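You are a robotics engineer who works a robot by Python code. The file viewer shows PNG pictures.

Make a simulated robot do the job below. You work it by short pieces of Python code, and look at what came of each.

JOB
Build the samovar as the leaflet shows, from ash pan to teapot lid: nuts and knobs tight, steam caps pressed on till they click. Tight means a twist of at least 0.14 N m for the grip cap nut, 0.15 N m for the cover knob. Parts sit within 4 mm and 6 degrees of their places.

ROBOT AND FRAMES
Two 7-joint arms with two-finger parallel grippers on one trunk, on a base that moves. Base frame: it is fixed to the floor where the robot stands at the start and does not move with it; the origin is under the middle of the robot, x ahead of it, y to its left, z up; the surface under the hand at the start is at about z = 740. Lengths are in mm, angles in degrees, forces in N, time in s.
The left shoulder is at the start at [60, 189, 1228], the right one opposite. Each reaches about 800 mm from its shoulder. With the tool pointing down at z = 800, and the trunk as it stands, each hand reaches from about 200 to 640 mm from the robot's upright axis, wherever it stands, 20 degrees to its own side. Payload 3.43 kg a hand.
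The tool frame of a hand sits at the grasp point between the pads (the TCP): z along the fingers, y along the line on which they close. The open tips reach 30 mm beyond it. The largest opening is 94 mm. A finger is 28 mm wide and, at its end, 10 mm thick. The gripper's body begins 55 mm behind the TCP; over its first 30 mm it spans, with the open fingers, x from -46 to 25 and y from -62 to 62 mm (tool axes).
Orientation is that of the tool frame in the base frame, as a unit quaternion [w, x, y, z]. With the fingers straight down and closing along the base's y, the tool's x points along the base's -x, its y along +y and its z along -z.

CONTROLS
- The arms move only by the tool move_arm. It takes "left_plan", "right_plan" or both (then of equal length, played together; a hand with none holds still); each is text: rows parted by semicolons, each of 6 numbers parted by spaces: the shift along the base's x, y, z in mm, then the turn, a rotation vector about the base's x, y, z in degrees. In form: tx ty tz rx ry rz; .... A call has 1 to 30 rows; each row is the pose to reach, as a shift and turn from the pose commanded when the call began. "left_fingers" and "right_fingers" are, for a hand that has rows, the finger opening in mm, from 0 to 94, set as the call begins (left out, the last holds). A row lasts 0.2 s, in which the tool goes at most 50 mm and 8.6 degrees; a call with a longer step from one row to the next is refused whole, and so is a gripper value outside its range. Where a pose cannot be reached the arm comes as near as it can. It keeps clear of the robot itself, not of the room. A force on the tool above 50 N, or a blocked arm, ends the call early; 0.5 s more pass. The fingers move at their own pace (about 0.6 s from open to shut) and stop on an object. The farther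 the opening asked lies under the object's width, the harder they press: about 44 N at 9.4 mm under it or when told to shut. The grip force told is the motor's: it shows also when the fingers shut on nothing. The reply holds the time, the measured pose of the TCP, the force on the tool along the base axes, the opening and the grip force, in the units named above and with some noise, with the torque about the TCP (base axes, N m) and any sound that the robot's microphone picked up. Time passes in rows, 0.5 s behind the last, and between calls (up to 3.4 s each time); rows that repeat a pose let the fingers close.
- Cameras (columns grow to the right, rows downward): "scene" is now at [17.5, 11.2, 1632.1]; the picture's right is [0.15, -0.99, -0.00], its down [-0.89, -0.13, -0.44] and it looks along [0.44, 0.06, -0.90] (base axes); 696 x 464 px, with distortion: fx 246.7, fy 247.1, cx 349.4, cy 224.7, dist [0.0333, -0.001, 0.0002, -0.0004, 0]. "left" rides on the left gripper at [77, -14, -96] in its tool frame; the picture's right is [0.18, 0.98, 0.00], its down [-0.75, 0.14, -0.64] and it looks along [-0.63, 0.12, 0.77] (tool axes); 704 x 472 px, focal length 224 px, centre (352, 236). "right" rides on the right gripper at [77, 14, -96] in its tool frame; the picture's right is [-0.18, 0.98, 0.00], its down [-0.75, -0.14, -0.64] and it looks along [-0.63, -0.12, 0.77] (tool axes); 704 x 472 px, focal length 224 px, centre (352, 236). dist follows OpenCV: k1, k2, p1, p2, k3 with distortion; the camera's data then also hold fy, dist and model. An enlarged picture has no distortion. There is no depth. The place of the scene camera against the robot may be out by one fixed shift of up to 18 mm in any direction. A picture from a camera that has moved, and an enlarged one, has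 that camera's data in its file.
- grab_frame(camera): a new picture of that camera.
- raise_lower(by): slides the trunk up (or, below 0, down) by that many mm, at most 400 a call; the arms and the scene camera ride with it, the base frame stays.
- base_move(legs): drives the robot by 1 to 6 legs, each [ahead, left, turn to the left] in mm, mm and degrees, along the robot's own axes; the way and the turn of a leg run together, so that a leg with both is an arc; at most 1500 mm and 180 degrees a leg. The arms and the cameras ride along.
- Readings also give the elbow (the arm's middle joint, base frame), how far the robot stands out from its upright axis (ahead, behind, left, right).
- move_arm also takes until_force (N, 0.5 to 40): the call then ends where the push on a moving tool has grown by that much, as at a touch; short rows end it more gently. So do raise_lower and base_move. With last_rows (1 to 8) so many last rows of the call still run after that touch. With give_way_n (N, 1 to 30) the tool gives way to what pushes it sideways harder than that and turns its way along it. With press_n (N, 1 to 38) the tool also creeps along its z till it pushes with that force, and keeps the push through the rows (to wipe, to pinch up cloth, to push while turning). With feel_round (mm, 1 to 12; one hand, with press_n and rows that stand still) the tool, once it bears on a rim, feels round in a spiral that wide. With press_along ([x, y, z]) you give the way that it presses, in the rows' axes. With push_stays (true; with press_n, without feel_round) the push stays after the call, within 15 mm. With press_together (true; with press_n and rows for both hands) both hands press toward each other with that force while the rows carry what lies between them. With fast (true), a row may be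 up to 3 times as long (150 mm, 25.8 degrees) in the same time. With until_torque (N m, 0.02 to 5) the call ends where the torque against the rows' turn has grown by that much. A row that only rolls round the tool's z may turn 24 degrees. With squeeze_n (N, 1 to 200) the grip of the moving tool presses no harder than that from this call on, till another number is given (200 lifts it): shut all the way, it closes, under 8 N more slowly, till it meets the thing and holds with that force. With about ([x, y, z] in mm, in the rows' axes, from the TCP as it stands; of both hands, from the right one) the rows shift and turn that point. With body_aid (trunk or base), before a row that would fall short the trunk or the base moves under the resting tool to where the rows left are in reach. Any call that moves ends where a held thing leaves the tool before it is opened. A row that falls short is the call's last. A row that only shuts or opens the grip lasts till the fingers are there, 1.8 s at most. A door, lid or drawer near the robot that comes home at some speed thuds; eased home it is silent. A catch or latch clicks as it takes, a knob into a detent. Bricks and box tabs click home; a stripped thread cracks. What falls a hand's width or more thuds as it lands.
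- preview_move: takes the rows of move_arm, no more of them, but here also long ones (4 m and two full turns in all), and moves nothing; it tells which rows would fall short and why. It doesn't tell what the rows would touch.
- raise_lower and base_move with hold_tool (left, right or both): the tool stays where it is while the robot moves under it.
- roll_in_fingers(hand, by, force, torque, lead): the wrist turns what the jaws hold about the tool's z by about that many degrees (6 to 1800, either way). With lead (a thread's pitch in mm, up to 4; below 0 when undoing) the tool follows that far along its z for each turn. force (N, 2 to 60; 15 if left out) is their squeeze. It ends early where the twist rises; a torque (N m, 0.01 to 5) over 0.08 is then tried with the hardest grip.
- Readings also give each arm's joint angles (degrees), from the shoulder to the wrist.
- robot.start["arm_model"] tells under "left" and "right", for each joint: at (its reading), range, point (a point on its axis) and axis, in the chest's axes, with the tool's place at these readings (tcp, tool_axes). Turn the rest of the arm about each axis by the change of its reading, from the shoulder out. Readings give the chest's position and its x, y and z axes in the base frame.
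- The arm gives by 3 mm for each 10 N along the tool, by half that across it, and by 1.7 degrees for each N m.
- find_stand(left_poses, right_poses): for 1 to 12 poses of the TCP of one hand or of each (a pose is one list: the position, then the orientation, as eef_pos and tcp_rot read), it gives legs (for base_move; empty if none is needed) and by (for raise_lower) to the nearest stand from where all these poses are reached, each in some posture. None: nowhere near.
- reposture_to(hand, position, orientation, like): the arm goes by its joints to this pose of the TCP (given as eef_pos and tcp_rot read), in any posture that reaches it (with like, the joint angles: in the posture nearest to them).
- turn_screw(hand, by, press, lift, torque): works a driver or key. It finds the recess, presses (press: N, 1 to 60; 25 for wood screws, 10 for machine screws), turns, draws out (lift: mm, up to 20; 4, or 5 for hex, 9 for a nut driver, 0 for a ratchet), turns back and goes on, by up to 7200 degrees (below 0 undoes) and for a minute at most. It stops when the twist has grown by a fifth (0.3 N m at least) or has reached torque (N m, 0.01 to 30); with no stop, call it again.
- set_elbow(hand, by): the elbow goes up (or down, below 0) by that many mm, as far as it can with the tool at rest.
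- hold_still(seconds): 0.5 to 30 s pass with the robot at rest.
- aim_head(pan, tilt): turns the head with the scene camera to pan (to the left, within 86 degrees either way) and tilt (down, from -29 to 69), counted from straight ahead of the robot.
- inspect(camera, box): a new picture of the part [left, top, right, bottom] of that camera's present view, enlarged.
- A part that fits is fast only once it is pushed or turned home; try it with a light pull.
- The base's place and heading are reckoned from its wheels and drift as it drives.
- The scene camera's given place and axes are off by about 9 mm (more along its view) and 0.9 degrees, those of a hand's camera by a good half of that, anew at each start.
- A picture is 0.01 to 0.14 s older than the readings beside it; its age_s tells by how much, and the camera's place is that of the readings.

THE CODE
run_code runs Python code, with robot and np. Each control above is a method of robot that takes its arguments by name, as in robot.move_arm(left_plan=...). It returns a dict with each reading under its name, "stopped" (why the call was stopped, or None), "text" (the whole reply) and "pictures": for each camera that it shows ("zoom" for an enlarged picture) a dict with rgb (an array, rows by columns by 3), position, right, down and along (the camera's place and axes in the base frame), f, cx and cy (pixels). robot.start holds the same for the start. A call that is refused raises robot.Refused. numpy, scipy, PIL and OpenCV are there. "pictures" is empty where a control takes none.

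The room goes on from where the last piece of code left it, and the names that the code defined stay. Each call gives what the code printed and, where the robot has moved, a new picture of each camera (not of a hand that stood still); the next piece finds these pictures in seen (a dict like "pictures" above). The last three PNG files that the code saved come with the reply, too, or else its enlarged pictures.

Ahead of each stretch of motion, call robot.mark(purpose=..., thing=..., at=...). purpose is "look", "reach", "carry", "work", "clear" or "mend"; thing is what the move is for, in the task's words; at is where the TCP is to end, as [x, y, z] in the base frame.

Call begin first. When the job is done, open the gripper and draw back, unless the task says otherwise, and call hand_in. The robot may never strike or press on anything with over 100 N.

Request:
begin()

```text
The code runs in /workdir/runs/start0.
clock: 0.0
left_eef_pos: [431.3, 381.6, 1024.6]
left_tcp_rot: [-0.001, 0.0, 1.0, 0.0]
left_contact_force: [-0.2, -0.8, 0.4]
left_wrist_torque: [-0.02, 0.0, 0.01]
left_opening: 94.0
left_gripper_force: 0.1
left_joint angles: [27.4, 33.4, 18.2, 93.2, 0.0, 35.2, -27.4]
left_elbow: [266.3, 295.7, 1433.0]
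right_eef_pos: [379.1, -351.6, 1084.5]
right_tcp_rot: [0.0, 0.0, 1.0, 0.0]
right_contact_force: [-0.5, 0.4, 0.4]
right_wrist_torque: [0.0, 0.01, 0.03]
right_opening: 94.1
right_gripper_force: 0.1
right_joint angles: [27.2, 18.5, 16.4, 109.1, 0.0, 36.0, -27.2]
right_elbow: [213.5, -266.9, 1486.7]
trunk travel left (down, up): [-800.0, 190.0]
robot x, y, heading: [2.7, -1.2, -0.0]
stands out: [487.0, 230.0, 443.0, 414.0]
chest position: [1.5, 0.6, 1227.7]
chest axes: [[1.0, 0.0, -0.0016], [0.0, 1.0, -0.0001], [0.0016, 0.0001, 1.0]]
head pan, tilt: [8.4, 63.8]
at 0 s; pictures: scene, right, left
```

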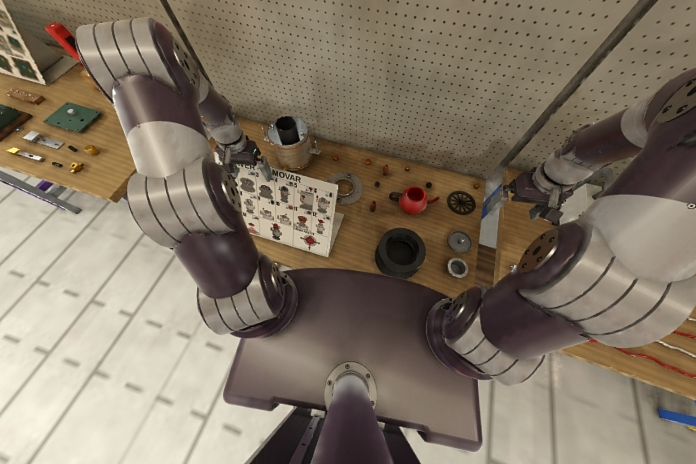

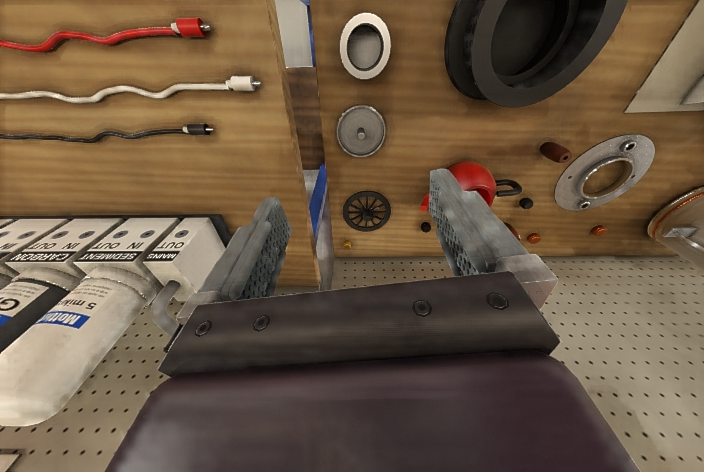

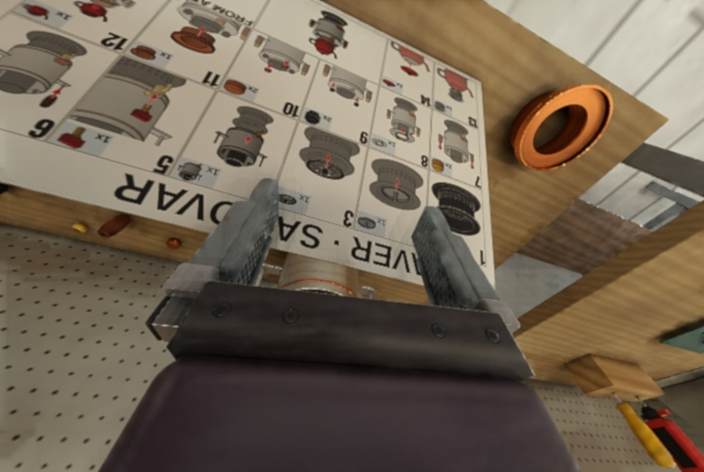

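```python
import numpy as np, cv2
from PIL import Image
print(robot.start.keys())
for k,v in robot.start['pictures'].items():
    print(k,{a:(b if a!='rgb' else b.shape) for a,b in v.items()})
print(robot.start['arm_model'])
r=robot.inspect(camera='scene',box=[230,155,346,260])
r=robot.inspect(camera='scene',box=[310,140,490,290])
r=robot.inspect(camera='scene',box=[250,100,350,200])
```

```text
dict_keys(['stopped', 'text', 'clock', 'left_eef_pos', 'left_tcp_rot', 'left_contact_force', 'left_wrist_torque', 'left_opening', 'left_gripper_force', 'left_joint angles', 'left_elbow', 'right_eef_pos', 'right_tcp_rot', 'right_contact_force', 'right_wrist_torque', 'right_opening', 'right_gripper_force', 'right_joint angles', 'right_elbow', 'trunk travel left (down, up)', 'robot x, y, heading', 'stands out', 'chest position', 'chest axes', 'head pan, tilt', 'pictures', 'arm_model'])
scene {'position': array([  17.5,   11.2, 1632.1]), 'right': array([ 1.454e-01, -9.894e-01, -1.000e-04]), 'down': array([-0.8885, -0.1305, -0.44  ]), 'along': array([ 0.4353,  0.064 , -0.898 ]), 'f': 246.7, 'cx': 349.4, 'cy': 224.7, 'fy': 247.1, 'dist': array([ 0.0333, -0.001 ,  0.0002, -0.0004,  0.    ]), 'model': 'radial', 'age_s': 0.047, 'rgb': (464, 696, 3)}
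right {'position': array([ 302.1, -336.8, 1182.2]), 'right': array([ 1.837e-01,  9.830e-01, -5.000e-04]), 'down': array([ 0.7538, -0.1406,  0.642 ]), 'along': array([ 0.6309, -0.1182, -0.7667]), 'f': 224.3, 'cx': 352.0, 'cy': 236.0, 'age_s': 0.037, 'rgb': (472, 704, 3)}
left {'position': array([ 357.3,  367.4, 1121.5]), 'right': array([-0.1838,  0.9829,  0.    ]), 'down': array([0.7535, 0.141 , 0.6421]), 'along': array([ 0.6312,  0.118 , -0.7666]), 'f': 224.3, 'cx': 352.0, 'cy': 236.0, 'age_s': 0.019, 'rgb': (472, 704, 3)}
{'left': {'at': [27.36, 33.43, 18.16, 93.21, 0.02, 35.18, -27.39], 'range': [[-129.0, 129.0], [-18.0, 155.0], [-26.0, 95.0], [2.0, 147.0], [-164.0, 164.0], [-115.0, 55.0], [-172.0, 172.0]], 'point': [[58.2, 188.7, -99.5], [58.1, 188.7, 0.5], [135.5, 228.9, 133.1], [265.0, 295.9, 204.8], [334.6, 331.9, 154.2], [429.0, 380.6, 4.1], [429.1, 380.7, -65.9]], 'axis': [[-0.0016, -0.0001, 1.0], [-0.4596, 0.8881, -0.0006], [-0.4596, 0.8881, -0.0006], [-0.4596, 0.8881, -0.0006], [-0.5132, -0.2651, 0.8163], [-0.4599, 0.888, -0.0008], [-0.002, -0.0001, 1.0]], 'slides': [False, False, False, False, False, False, False], 'tcp': [429.4, 380.7, -200.9], 'tool_axes': [[-1.0, 0.0001, -0.002], [0.0001, 1.0, 0.0001], [0.002, 0.0001, -1.0]]}, 'right': {'at': [27.18, 18.46, 16.4, 109.1, 0.01, 36.02, -27.19], 'range': [[-129.0, 129.0], [-18.0, 155.0], [-26.0, 95.0], [2.0, 147.0], [-164.0, 164.0], [-115.0, 55.0], [-172.0, 172.0]], 'point': [[58.2, -189.0, -99.5], [58.1, -189.0, 0.5], [102.5, -212.0, 151.1], [208.4, -266.4, 261.8], [278.7, -302.5, 212.3], [375.2, -351.9, 63.7], [375.4, -351.9, -6.3]], 'axis': [[0.0016, 0.0001, -1.0], [0.4568, 0.8896, 0.0008], [0.4568, 0.8896, 0.0008], [0.4568, 0.8896, 0.0008], [0.5248, -0.2687, -0.8077], [0.4569, 0.8895, 0.001], [0.0021, 0.0,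 -1.0]], 'slides': [False, False, False, False, False, False, False], 'tcp': [375.7, -351.9, -141.3], 'tool_axes': [[-1.0, 0.0, -0.0021], [0.0, 1.0, 0.0], [0.0021, 0.0, -1.0]]}}
at 0 s; pictures: 002_zoom.png, 003_zoom.png, 004_zoom.png
```

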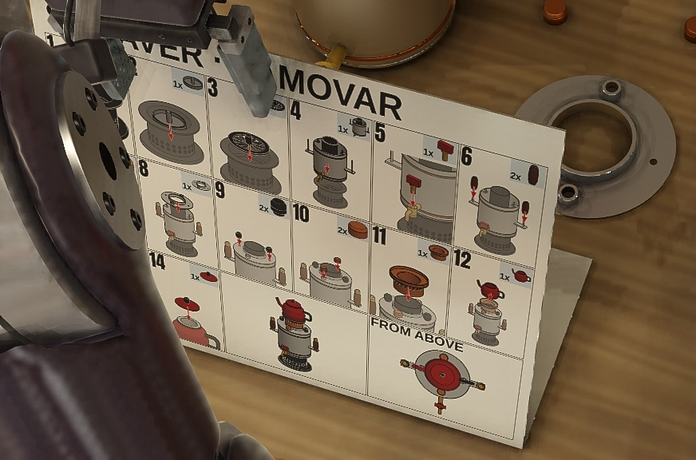

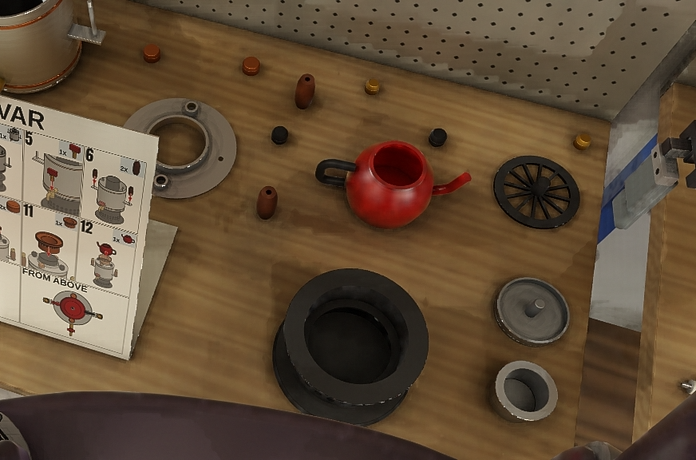

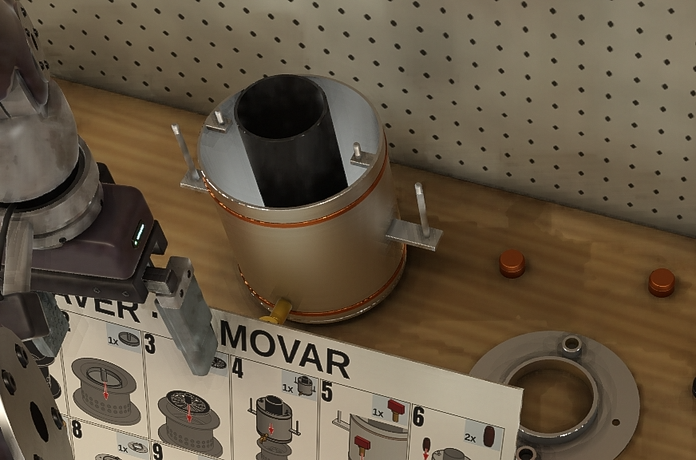

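```python
def save(name,rgb): Image.fromarray(rgb).save(name)
r=robot.inspect(camera='left',box=[290,20,510,250]); save('a.png',np.rot90(r['pictures']['zoom']['rgb'],2).copy())
r=robot.inspect(camera='left',box=[130,0,350,200]); save('b.png',np.rot90(r['pictures']['zoom']['rgb'],2).copy())
r=robot.inspect(camera='left',box=[0,0,220,190]); save('c.png',np.rot90(r['pictures']['zoom']['rgb'],2).copy())
print({a:(b if a!='rgb' else b.shape) for a,b in r['pictures']['zoom'].items()})
```

```text
{'position': array([ 357.3,  367.4, 1121.5]), 'right': array([-0.1838,  0.9829,  0.    ]), 'down': array([0.7535, 0.141 , 0.6421]), 'along': array([ 0.6312,  0.118 , -0.7666]), 'f': 557.2, 'cx': 874.4, 'cy': 586.3, 'age_s': 0.019, 'rgb': (472, 704, 3)}
at 0 s; pictures: a.png, b.png, c.png
```

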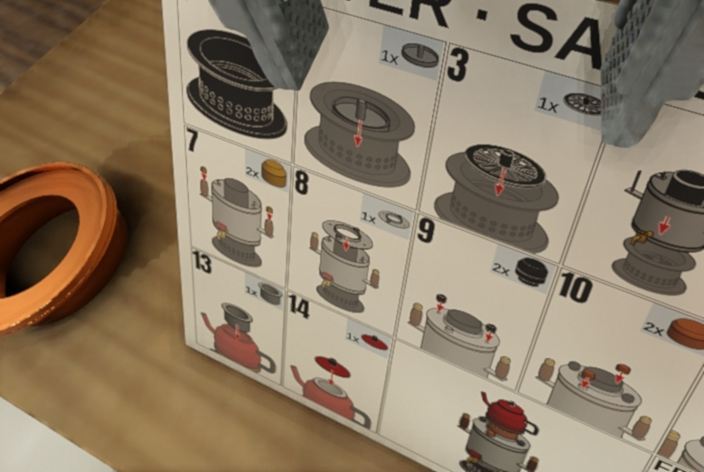

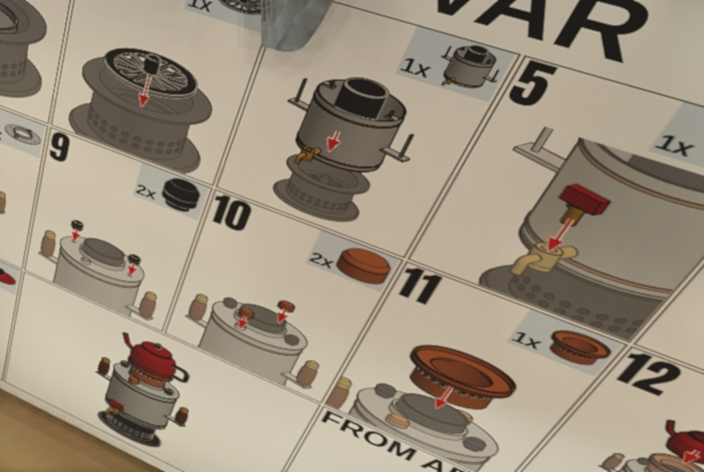

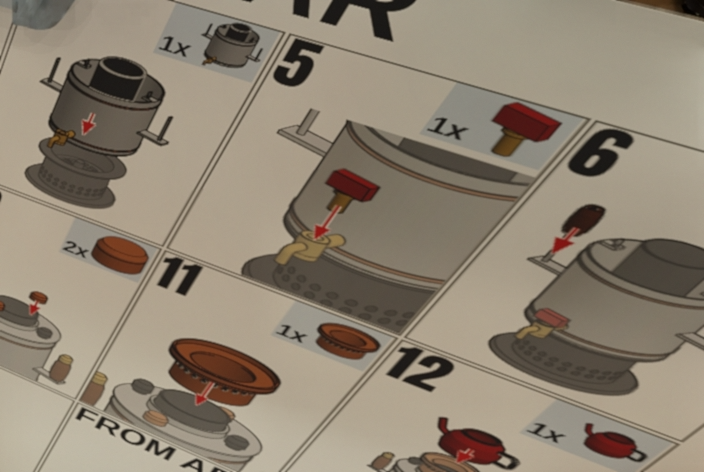

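```python
r=robot.inspect(camera='scene',box=[288,220,324,255]); save('a.png',r['pictures']['zoom']['rgb'])
r=robot.inspect(camera='scene',box=[256,212,296,248]); save('b.png',r['pictures']['zoom']['rgb'])
r=robot.inspect(camera='left',box=[40,170,220,290]); save('c.png',np.rot90(r['pictures']['zoom']['rgb'],2).copy())
```

```text
at 0 s; pictures: a.png, b.png, c.png
```

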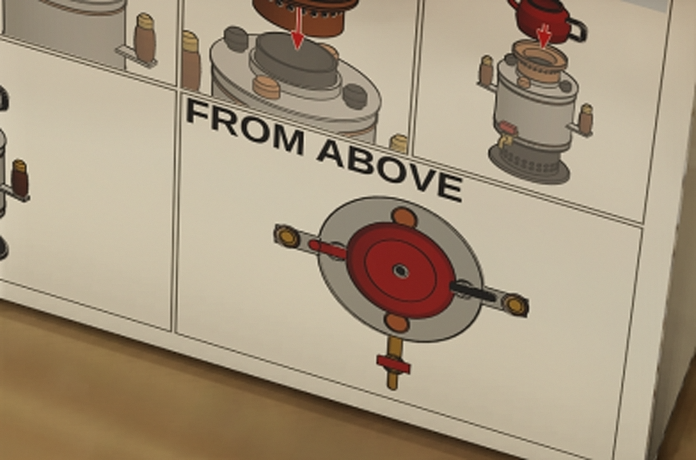

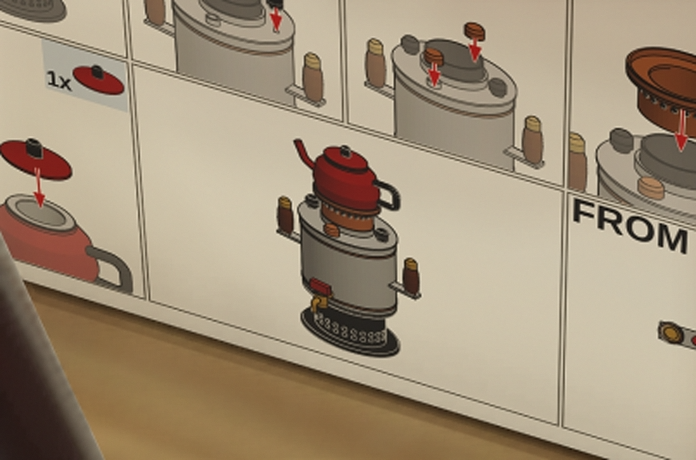

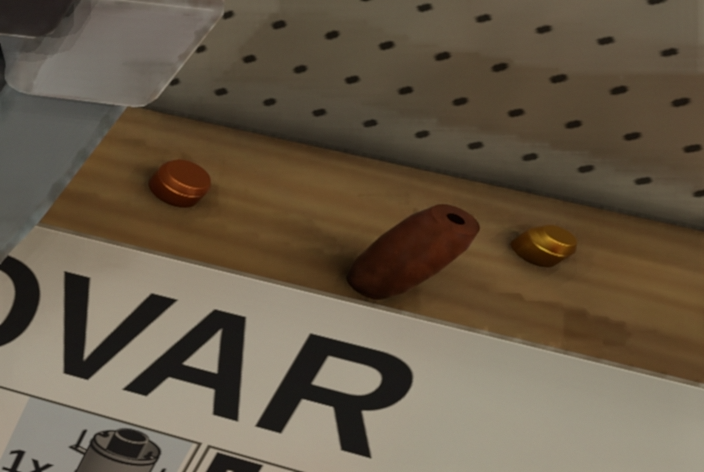

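```python
r=robot.inspect(camera='right',box=[310,0,490,130]); save('a.png',r['pictures']['zoom']['rgb'])
r=robot.inspect(camera='right',box=[310,100,530,260]); save('b.png',r['pictures']['zoom']['rgb'])
r=robot.inspect(camera='right',box=[490,110,704,270]); save('c.png',r['pictures']['zoom']['rgb'])
```

```text
at 0 s; pictures: a.png, b.png, c.png
```

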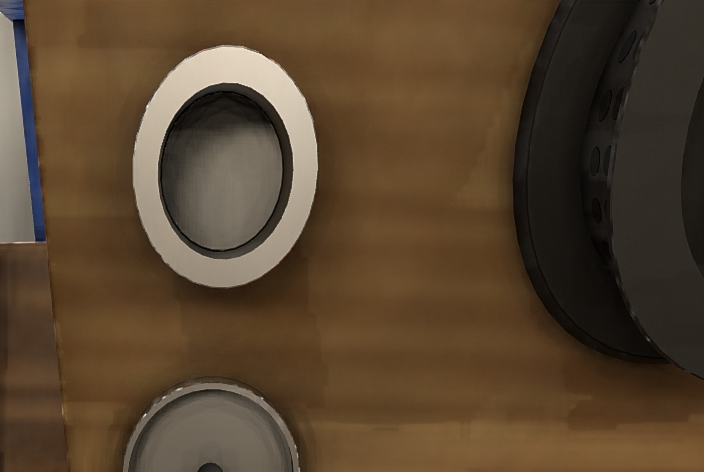

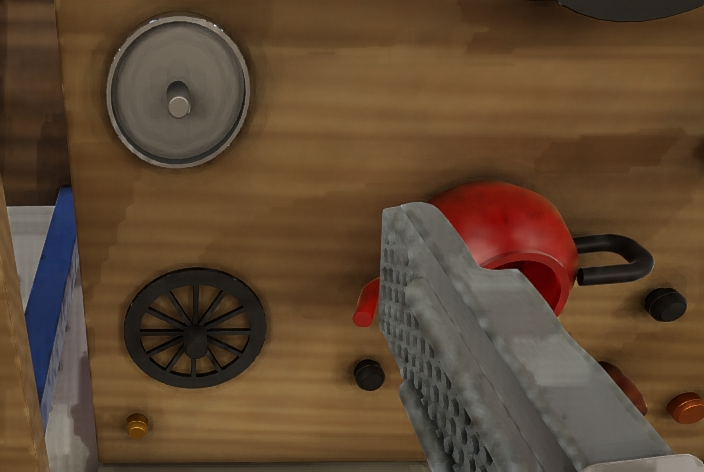

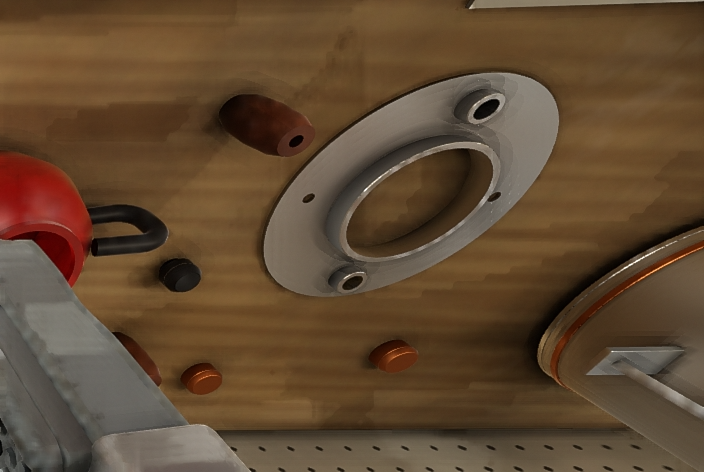

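```python
from scipy.spatial.transform import Rotation as Rot
from scipy.optimize import least_squares
def ray(p,u,v):
    fy=p.get('fy',p['f'])
    if 'dist' in p and p['dist'] is not None and np.any(p['dist']):
        K=np.array([[p['f'],0,p['cx']],[0,fy,p['cy']],[0,0,1.]])
        x,y=cv2.undistortPoints(np.array([[[u,v]]],float),K,np.array(p['dist'],float))[0,0]
    else:
        x=(u-p['cx'])/p['f']; y=(v-p['cy'])/fy
    d=np.array(p['along'])+x*np.array(p['right'])+y*np.array(p['down'])
    return np.array(p['position'],float), d/np.linalg.norm(d)
def onz(p,u,v,z):
    o,d=ray(p,u,v); return o+d*(z-o[2])/d[2]
def proj(p,X):
    X=np.atleast_2d(np.array(X,float))-p['position']
    z=X@p['along']; x=X@p['right']/z; y=X@p['down']/z
    fy=p.get('fy',p['f'])
    if 'dist' in p and p['dist'] is not None and np.any(p['dist']):
        k1,k2,p1,p2,k3=p['dist']; r2=x*x+y*y; k=1+k1*r2+k2*r2*r2+k3*r2**3
        x,y=x*k+2*p1*x*y+p2*(r2+2*x*x), y*k+p1*(r2+2*y*y)+2*p2*x*y
    return np.stack([p['f']*x+p['cx'],fy*y+p['cy']],-1)
def tri(*obs):
    A=np.zeros((3,3));b=np.zeros(3);rs=[]
    for p,u,v in obs:
        o,d=ray(p,u,v);M=np.eye(3)-np.outer(d,d);A+=M;b+=M@o;rs.append((o,M))
    X=np.linalg.solve(A,b)
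    return X,[round(float(np.linalg.norm(M@(X-o))),1) for o,M in rs]
def ortho(p,z,x0,x1,y0,y1,s=1.0,grid=50):
    # picture up = +x, left = +y
    xs=np.arange(x1,x0,-1/s); ys=np.arange(y1,y0,-1/s)
    XX,YY=np.meshgrid(xs,ys,indexing='ij')
    P=np.stack([XX.ravel(),YY.ravel(),np.full(XX.size,z)],-1)
    uv=proj(p,P).astype(np.float32)
    bad=((P-p['position'])@p['along'])<=0; uv[bad]=-100
    im=cv2.remap(p['rgb'],uv[:,0].reshape(XX.shape),uv[:,1].reshape(XX.shape),cv2.INTER_CUBIC).copy()
    if grid:
        for x in np.arange(np.ceil(x0/grid)*grid,x1,grid):
            r=int(round((x1-x)*s)); cv2.line(im,(0,r),(8,r),(0,255,0),1); cv2.putText(im,str(int(x)),(10,r+4),0,0.4,(0,255,0),1)
            for y in np.arange(np.ceil(y0/grid)*grid,y1,grid):
                c=int(round((y1-y)*s)); cv2.drawMarker(im,(c,r),(0,255,255),0,5,1)
        for y in np.arange(np.ceil(y0/grid)*grid,y1,grid):
            c=int(round((y1-y)*s)); cv2.putText(im,str(int(y)),(c-12,12),0,0.4,(0,255,0),1)
    return im
S0=robot.start['pictures']
save('a.png',ortho(S0['scene'],740,150,800,-500,700,1.0))
save('b.png',ortho(S0['right'],740,150,800,-500,700,1.0))
save('c.png',ortho(S0['left'],740,150,800,-500,700,1.0))
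```

```text
at 0 s; pictures: a.png, b.png, c.png
```

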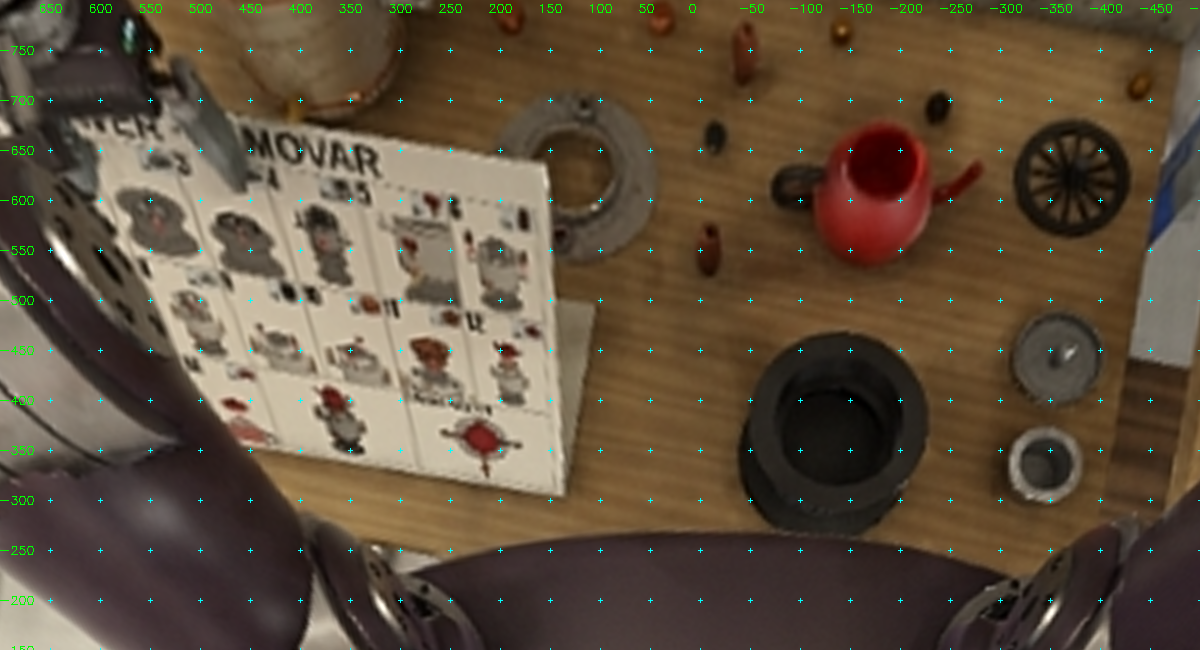

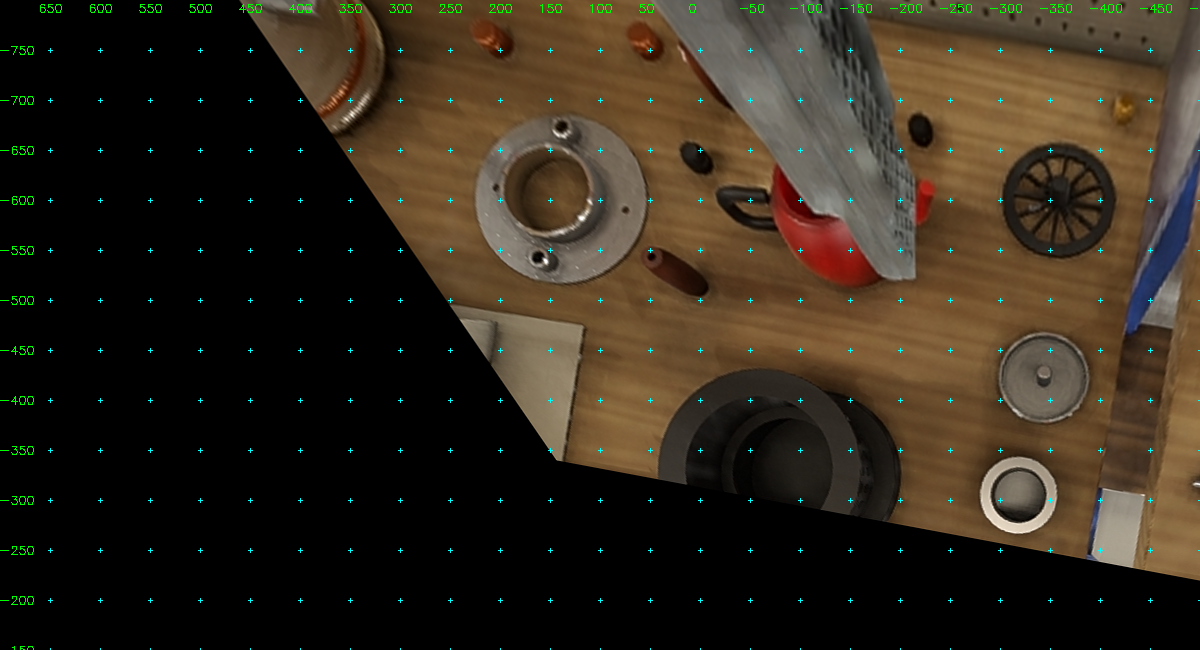

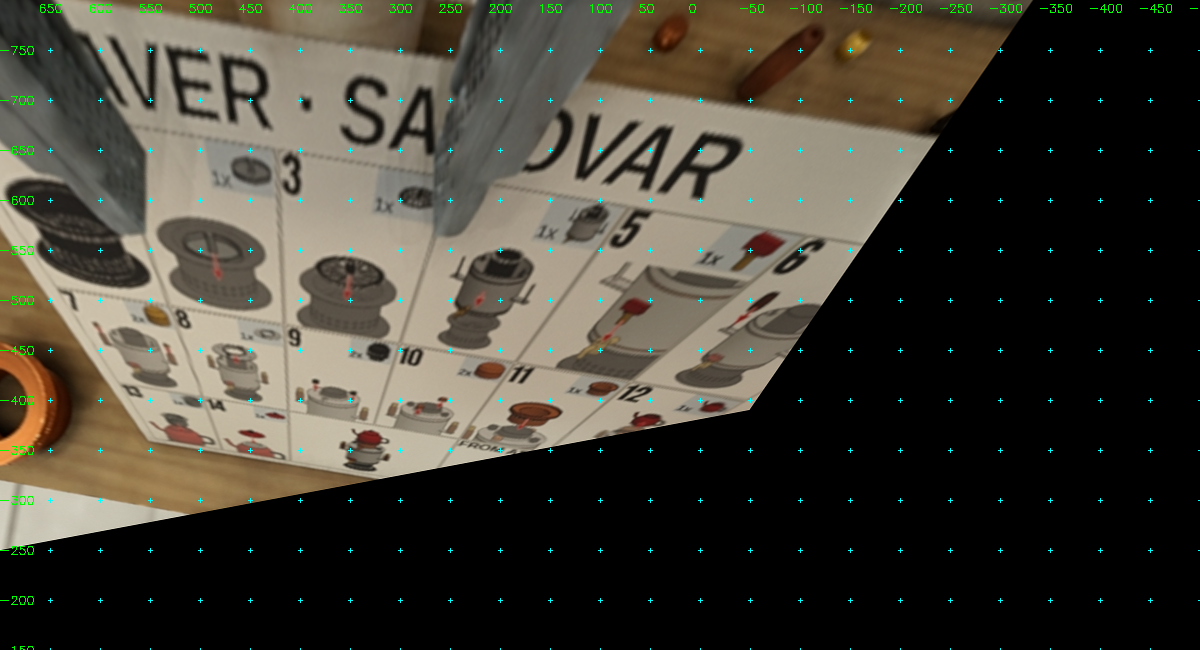

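```python
DB={}
STATE={'r':robot.start}
def zoom(cam,cx,cy,w,name=None,fn=None):
    W,H=(696,464) if cam=='scene' else (704,472)
    h=w*H/W
    x0=min(max(cx-w/2,0),W-w); y0=min(max(cy-h/2,0),H-h)
    r=robot.inspect(camera=cam,box=[int(round(x0)),int(round(y0)),int(round(x0+w)),int(round(y0+h))])
    p=dict(r['pictures']['zoom']); p['cam']=cam; p['read']=STATE['r']
    if name: DB[name]=p
    if fn: save(fn,p['rgb'])
    return p
def bright(rgb,g=0.55): return (255*(rgb/255.)**g).astype(np.uint8)
p=zoom('scene',402,252,90,'s_base'); save('a.png',bright(p['rgb']))
p=zoom('scene',458,252,80,'s_pan'); save('b.png',bright(p['rgb'],0.8))
p=zoom('scene',450,198,80,'s_grate'); save('c.png',bright(p['rgb'],0.7))
print({a:(b if a!='rgb' else b.shape) for a,b in p.items() if a!='read'})
```

```text
{'position': array([  17.5,   11.2, 1632.1]), 'right': array([ 1.454e-01, -9.894e-01, -1.000e-04]), 'down': array([-0.8885, -0.1305, -0.44  ]), 'along': array([ 0.4353,  0.064 , -0.898 ]), 'f': 2108.8, 'cx': -505.3, 'cy': 456.8, 'age_s': 0.047, 'rgb': (460, 696, 3), 'cam': 'scene'}
at 0 s; pictures: a.png, b.png, c.png
```

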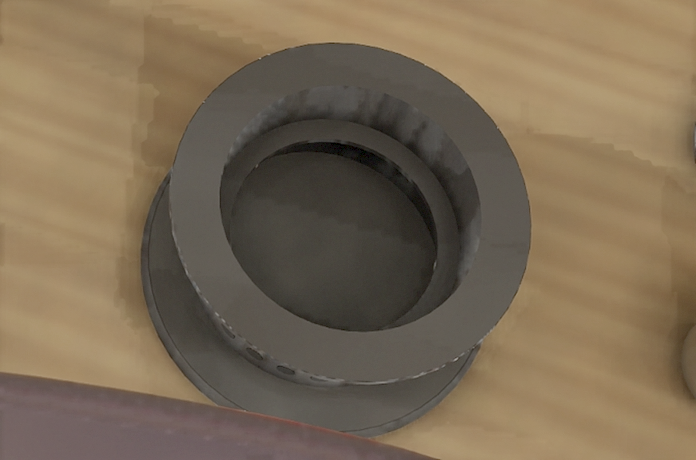

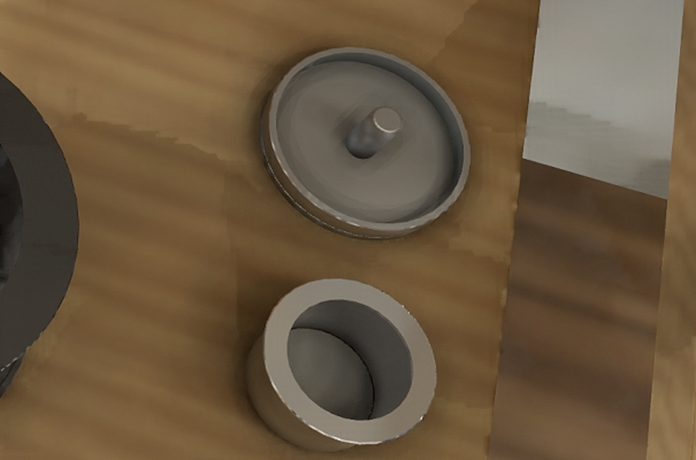

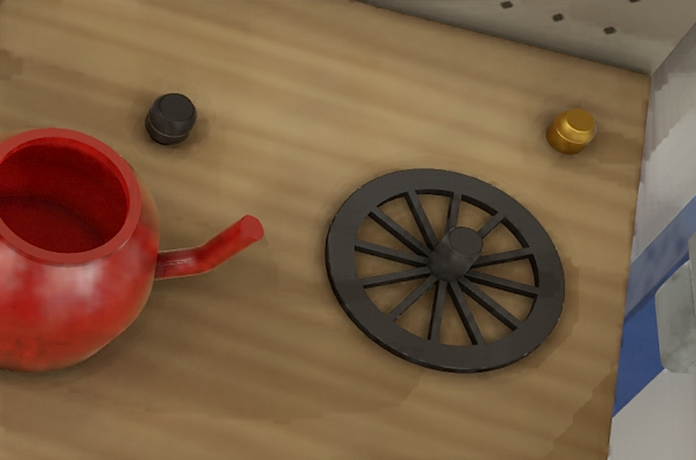

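```python
p=zoom('right',540,60,200,'r_base'); save('a.png',bright(p['rgb']))
p=zoom('right',362,130,118,'r_pan'); save('b.png',bright(p['rgb'],0.8))
p=zoom('right',372,215,118,'r_grate'); save('c.png',bright(p['rgb'],0.7))
```

```text
at 0 s; pictures: a.png, b.png, c.png
```

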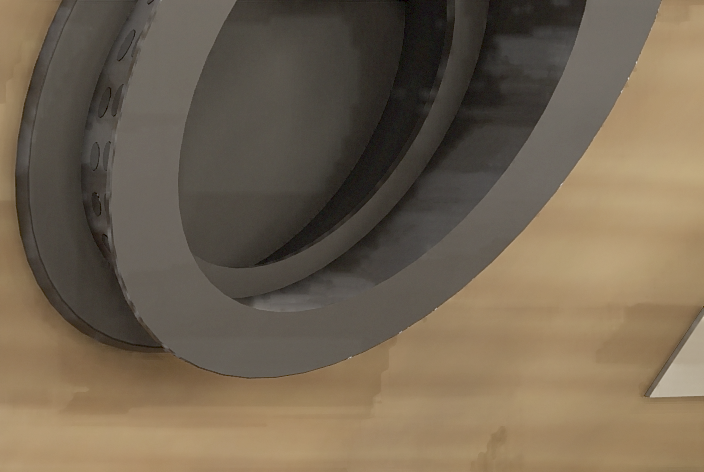

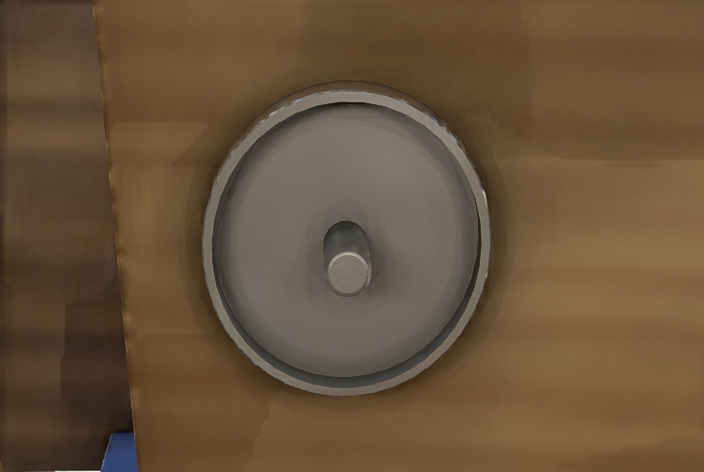

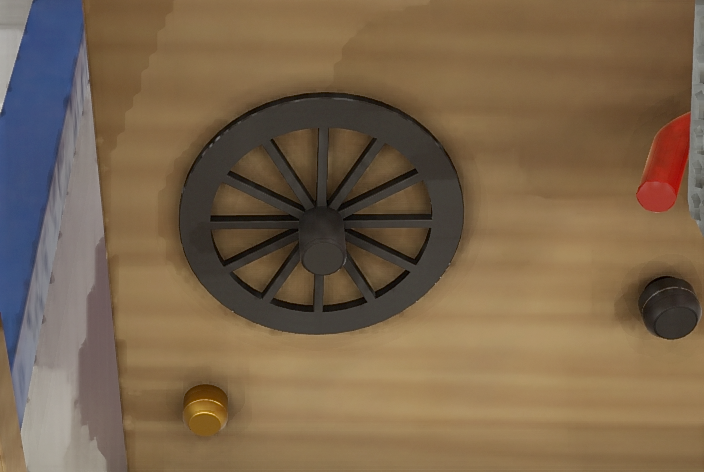

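```python
C=[('panpost','s_pan',(387,120),'r_pan',(347.5,274)),
('gratepost','s_grate',(464,241),'r_grate',(323,256)),
('nutR','s_grate',(578,119),'r_grate',(205,424)),
('knobR','s_grate',(175,106),'r_grate',(675,322)),
('spout','s_grate',(251,227),'r_grate',(657,196))]
for n,a,ua,b,ub in C:
    X,e=tri((DB[a],*ua),(DB[b],*ub)); print(n,X.round(1),e)
p=zoom('scene',352,180,80,'s_cover'); save('a.png',bright(p['rgb'],0.8))
p=zoom('right',600,170,130,'r_cover'); save('b.png',bright(p['rgb'],0.8))
p=zoom('right',560,225,118,'r_caps'); save('c.png',bright(p['rgb'],0.8))
```

```text
panpost [ 413.6 -340.4  810.3] [4.3, 4.3]
gratepost [ 589.5 -356.9  794.5] [8.4, 8.4]
nutR [ 681.4 -421.5  775.2] [9.4, 9.4]
knobR [ 656.9 -227.2  780.3] [8.9, 8.9]
spout [ 558.2 -247.6  831.9] [7.6, 7.6]
at 0 s; pictures: a.png, b.png, c.png
```

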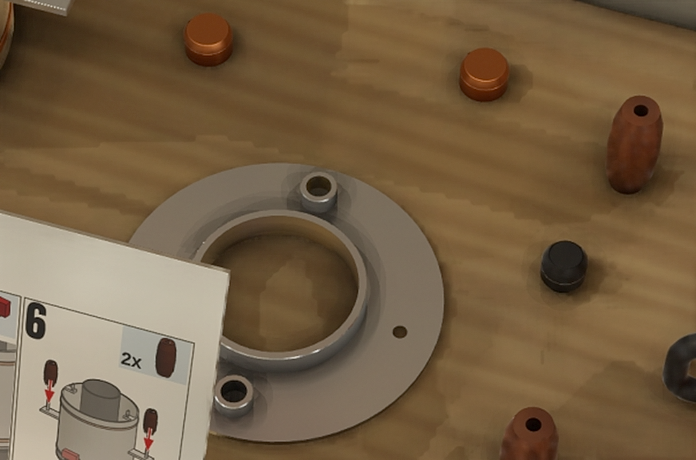

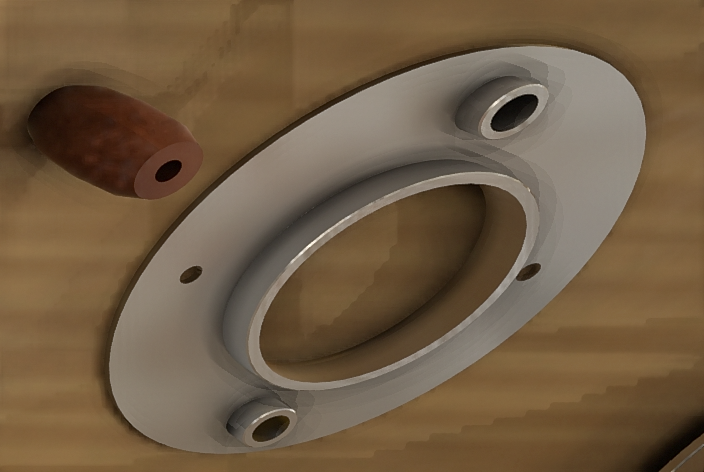

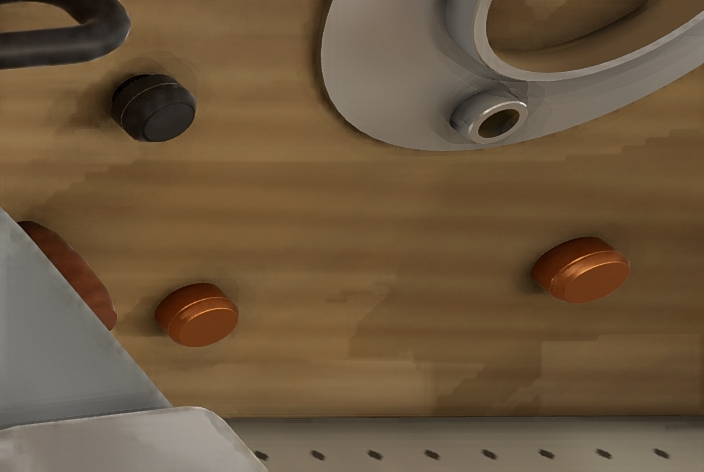

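```python
def Rq(q): return Rot.from_quat([q[1],q[2],q[3],q[0]])
def qof(R):
    q=R.as_quat(); return [q[3],q[0],q[1],q[2]]
CAL={'scene':np.zeros(6),'right':np.zeros(6),'left':np.zeros(6)}
def corr(p,c=None):
    # correction in the camera's own axes: shift mm, rotation deg
    c=CAL[p['cam']] if c is None else c
    M=np.stack([p['right'],p['down'],p['along']],1)
    U,_,Vt=np.linalg.svd(M); M=U@Vt
    M2=M@Rot.from_rotvec(np.radians(c[3:])).as_matrix()
    q=dict(p); q['position']=np.array(p['position'])+M@c[:3]; q['right'],q['down'],q['along']=M2.T
    return q
OBS=[] # (point name, pic name, u, v)
def ob(n,*a):
    for i in range(0,len(a),2): OBS.append((n,a[i],*a[i+1]))
for n,a,ua,b,ub in C: ob(n,a,ua,b,ub)
ob('gripN','s_cover',(533,425),'r_cover',(168.5,171))
ob('holeR','s_cover',(399.5,331.5),'r_cover',(191,274.5))
ob('nozF','s_cover',(318.5,185),'r_cover',(271,427))
ob('nozN','s_cover',(233.5,392),'r_cover',(515,111))
ob('knobL','s_cover',(566,255),'r_caps',(169,122))
ob('capR','s_cover',(486,63),'r_caps',(206,328))
ob('capL','s_cover',(209,27),'r_caps',(595,281))
p=zoom('scene',338,222,60,'s_foot'); save('a.png',p['rgb'])
p=zoom('scene',362,165,70,'s_far'); save('b.png',p['rgb'])
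p=zoom('left',130,228,130,'l_far'); save('c.png',p['rgb'])
```

```text
at 0 s; pictures: a.png, b.png, c.png
```

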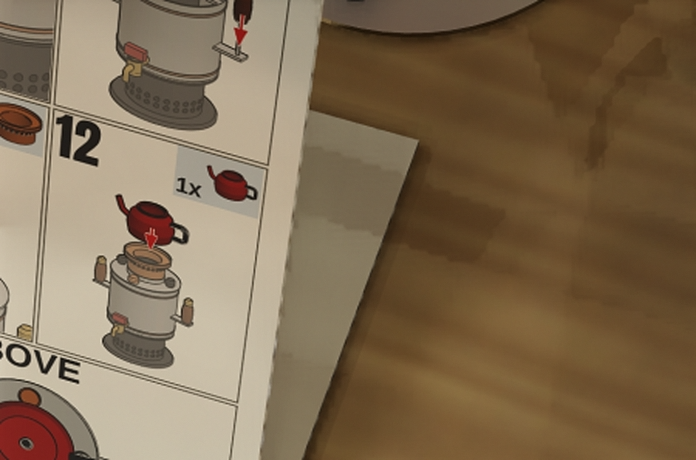

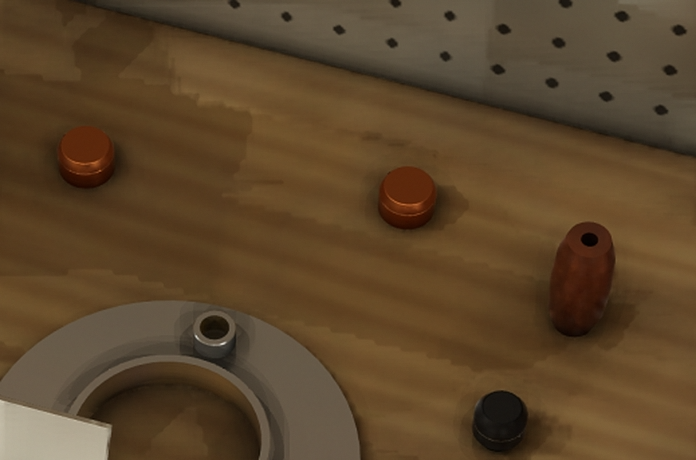

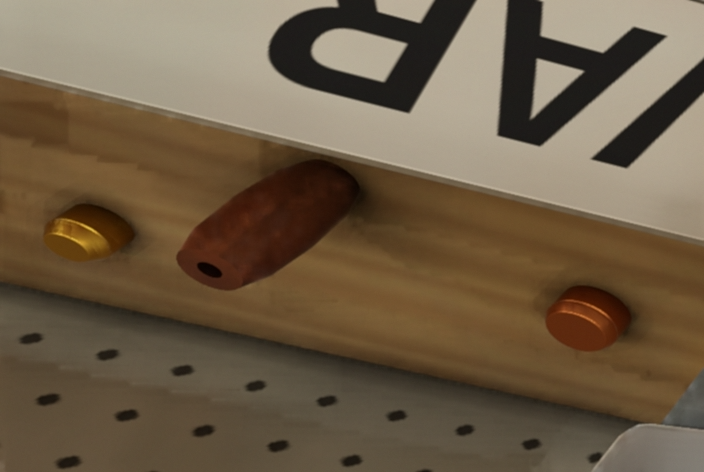

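```python
ob('foot','s_foot',(418,140),'r_base',(649,396.5))
ob('capR','s_far',(408,185),'l_far',(583,331))
ob('gripF','s_far',(590,239),'l_far',(209,269.5),'s_cover',(641,110))
ZP={'foot':(743,2.0)}
def bundle(names=None,verbose=True,cams=('scene','right','left')):
    obs=[o for o in OBS if names is None or o[0] in names]
    pts=sorted(set(o[0] for o in obs))
    X0=[]
    for n in pts:
        oo=[(corr(DB[o[1]]),o[2],o[3]) for o in obs if o[0]==n]
        X0.append(tri(*oo)[0])
    x0=np.concatenate([CAL[c] for c in cams]+X0)
    pri={'scene':np.array([10,10,12,.55,.55,.55]),'right':np.array([2.8,2.8,3.5,.32,.32,.32]),'left':np.array([2.8,2.8,3.5,.32,.32,.32])}
    nc=len(cams)
    def res(x):
        cal={c:x[6*i:6*i+6] for i,c in enumerate(cams)}
        P={n:x[6*nc+3*i:6*nc+3*i+3] for i,n in enumerate(pts)}
        r=[]; cache={}
        for n,pn,u,v in obs:
            if pn not in cache: cache[pn]=corr(DB[pn],cal.get(DB[pn]['cam'],CAL[DB[pn]['cam']]))
            p=cache[pn]
            r+=list((proj(p,P[n])[0]-[u,v])/p['f']/0.0012)
        for c in cams: r+=list(cal[c]/pri[c])
        for n,(z,s) in ZP.items():
            if n in P: r.append((P[n][2]-z)/s)
        return np.array(r)
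    s=least_squares(res,x0)
    x=s.x
    cal={c:x[6*i:6*i+6] for i,c in enumerate(cams)}
    P={n:x[6*nc+3*i:6*nc+3*i+3] for i,n in enumerate(pts)}
    if verbose:
        for c in cal: print(c,cal[c].round(2))
        for n in P: print(n,P[n].round(1))
        print('rms',np.sqrt(np.mean(s.fun[:2*len(obs)]**2)))
    return cal,P
cal,P=bundle(); CAL.update(cal)
def fitcirc(p,pts,z):
    Q=np.array([onz(p,u,v,z)[:2] for u,v in pts])
    A=np.c_[2*Q,np.ones(len(Q))]; b=(Q**2).sum(1); s=np.linalg.lstsq(A,b,rcond=None)[0]
    r=np.sqrt(s[2]+s[0]**2+s[1]**2); return s[:2].round(1),round(2*r,1),np.round(np.abs(np.linalg.norm(Q-s[:2],axis=1)-r).max(),2)
def circ3(c,d,z,n=72):
    t=np.linspace(0,2*np.pi,n); return np.c_[c[0]+d/2*np.cos(t),c[1]+d/2*np.sin(t),np.full(n,z)]
def draw(p,curves,g=1.0):
    im=bright(p['rgb'],g).copy()
    for Cc in curves:
        uv=proj(p,Cc)
        for a in uv: 
            if np.all(np.abs(a)<5000): cv2.circle(im,(int(round(a[0])),int(round(a[1]))),1,(0,255,0),-1)
    return im
sb=corr(DB['s_base']); rb=corr(DB['r_base'])
so=[(340,43),(531,232),(170,200),(370,381),(250,70),(470,95),(490,330),(215,305)]
ro=[(250,378),(111,190),(159,0),(663,0),(560,188),(400,334),(140,320)]
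si=[(220,195),(482,222),(340,86),(360,331),(260,290),(450,300)]
ri=[(179,180),(285,311),(586,0),(237,0),(480,195)]
for z in (810,820,830,840):
    print(z,fitcirc(sb,so,z),fitcirc(rb,ro,z),fitcirc(sb,si,z),fitcirc(rb,ri,z))
```

```text
scene [-5.98  3.72  1.34 -0.48 -0.22  0.01]
right [-0.88  0.5   1.31 -0.2  -0.14  0.01]
left [ 0.68 -0.81  0.7   0.06  0.12  0.1 ]
capL [754.7 192.4 758.2]
capR [754.2  45.  756.5]
foot [476.8 110.7 743.7]
gratepost [ 603.8 -360.5  763.8]
gripF [700.7 -35.1 798.5]
gripN [516.5  -1.4 795.6]
holeR [590.8  68.6 744.6]
knobL [635.2  -8.1 763.3]
knobR [ 665.9 -224.6  759.4]
nozF [664.5 120.3 755.3]
nozN [538.  142.8 755.1]
nutR [ 692.9 -425.5  751.9]
panpost [ 423.5 -345.1  769.8]
spout [ 566.6 -245.4  809.9]
rms 0.17660589961251363
810 (array([ 336.3, -120.3]), np.float64(162.6), np.float64(1.66)) (array([ 329.4, -104.6]), np.float64(170.5), np.float64(0.36)) (array([ 336.3, -119.9]), np.float64(119.2), np.float64(0.58)) (array([ 329.1, -105. ]), np.float64(122.5), np.float64(0.82))
820 (array([ 332.4, -118.6]), np.float64(160.6), np.float64(1.64)) (array([ 328.7, -110.9]), np.float64(165.9), np.float64(0.35)) (array([ 332.4, -118.3]), np.float64(117.7), np.float64(0.57)) (array([ 328.4, -111.3]), np.float64(119.2), np.float64(0.79))
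830 (array([ 328.5, -116.9]), np.float64(158.6), np.float64(1.62)) (array([ 328. , -117.1]), np.float64(161.3), np.float64(0.34)) (array([ 328.4, -116.6]), np.float64(116.3), np.float64(0.56)) (array([ 327.7, -117.5]), np.float64(115.9), np.float64(0.77))
840 (array([ 324.5, -115.2]), np.float64(156.6), np.float64(1.6)) (array([ 327.3, -123.4]), np.float64(156.7), np.float64(0.33)) (array([ 324.5, -114.9]), np.float64(114.8), np.float64(0.56)) (array([ 327. , -123.8]), np.float64(112.6), np.float64(0.75))
at 0 s; pictures: none, as the robot has not moved
```

```python
def fit3(obs,z0=780,fixc=None):
    # obs: list of (pic, pts) ; fits centre, z, diameter
    def res(x):
        c=x[:2] if fixc is None else np.array(fixc)
        return np.concatenate([[np.linalg.norm(onz(p,u,v,x[2])[:2]-c)-x[3]/2 for u,v in pts] for p,pts in obs])
    p,pts=obs[0]; Q=np.array([onz(p,u,v,z0)[:2] for u,v in pts]); c=Q.mean(0)
    s=least_squares(res,[c[0],c[1],z0,2*np.linalg.norm(Q-c,axis=1).mean()])
    return s.x.round(1), round(float(np.abs(s.fun).max()),2)
print('top in',fit3([(sb,si),(rb,ri)]))
print('ledge in',fit3([(sb,[(262,165),(320,139),(400,172),(437,250),(230,235)]),(rb,[(192,256),(240,268),(330,235),(400,167),(455,20),(440,90)])],fixc=(328,-117)))
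print('ledge out',fit3([(sb,[(320,119),(459,240),(420,165),(240,160)]),(rb,[(246,298),(330,270),(420,180),(487,0)])],fixc=(328,-117)))
print('floor',fit3([(sb,[(310,152),(400,190),(433,245)]),(rb,[(258,265),(330,205),(385,100),(406,0)])],fixc=(328,-117)))
sp=corr(DB['s_pan']); rp=corr(DB['r_pan'])
print('pan rim',fit3([(sp,[(345,47),(470,155),(385,231),(269,122),(440,90),(300,190)]),(rp,[(347,90),(490,240),(347,395),(204,240),(245,135),(448,350)])]))
print('pan post',fitcirc(rp,[(326,274),(369,274),(347,252),(347,296)],770))
print('pan post base',onz(rp,347,244,744),onz(sp,364,139,744))
sg=corr(DB['s_grate']); rg=corr(DB['r_grate'])
print('grate',fit3([(sg,[(425,169),(565,285),(468,368),(328,250),(520,202)]),(rg,[(322,97),(463,218),(322,335),(180,215)])],745))
print('grate post',fitcirc(rg,[(299,250),(346,250),(323,276),(323,232)],761))
print('foot',fitcirc(sb,[(141,255),(160,345),(230,405),(400,429),(470,365)],741))
```

```text
top in (array([ 328.4, -116.9,  829. ,  116.1]), 1.1)
ledge in (array([ 353.5, 5960.8,  789.9,   96.6]), 2.22)
ledge out (array([  366.4, 16506.2,   792.7,   114.3]), 2.83)
floor (array([   355.3, -25369. ,    749.5,    115.4]), 1.71)
pan rim (array([ 422.9, -344.7,  750.9,   87.8]), 0.89)
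pan post (array([ 423.5, -345.1]), np.float64(12.6), np.float64(0.08))
pan post base [ 422.25036581 -344.29980371  744.        ] [ 424.852084   -345.30183399  744.        ]
grate (array([ 602.3, -360. ,  744. ,  112.8]), 0.59)
grate post (array([ 604.9, -360.8]), np.float64(19.9), np.float64(0.65))
foot (array([ 330.3, -116.3]), np.float64(171.8), np.float64(2.39))
at 0 s; pictures: none, as the robot has not moved
```

```python
p=zoom('left',590,130,230,'l_corner'); save('a.png',bright(p['rgb'],0.8))
p=zoom('left',580,300,250,'l_side'); save('b.png',bright(p['rgb'],0.7))
p=zoom('scene',350,380,330); save('c.png',bright(p['rgb'],0.7))
DOWN=[0,0,1,0]
for nm,pos in [('pan',[423,-345,782]),('base',[328,-117,790]),('grate',[603,-360,778])]:
    d=np.array(pos)-np.array(robot.start['right_eef_pos'])
    r=robot.preview_move(right_plan='%.1f %.1f %.1f 0 0 0'%tuple(d)); print(nm,r['text'])
print(robot.find_stand(right_poses=[[423,-345,782]+DOWN,[328,-117,790]+DOWN,[603,-360,778]+DOWN,[328,-117,900]+DOWN]))
```

```text
pan every row is in reach
base every row is in reach
grate right hand would fall short: row 1 (row 1: joint 6 at its end (1 is at the shoulder); short by 32.0 mm and 0.0 degrees; no clear posture reaches the last pose from here; it does with the base 100.0 mm ahead and 0.0 to the left; it does with the tool turned by [0.0, -30.0, 0.0] degrees about the base axes; with body_aid the robot looks for a place from which the rows are in reach)
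{'stopped': None, 'text': 'legs: [[75.0, -75.0, 0.0], [0.0, 0.0, 15.0]]\nby: 0.0', 'legs': [[75.0, -75.0, 0.0], [0.0, 0.0, 15.0]], 'by': 0.0, 'pictures': {}}
at 0 s; pictures: scene, a.png, b.png, c.png
```

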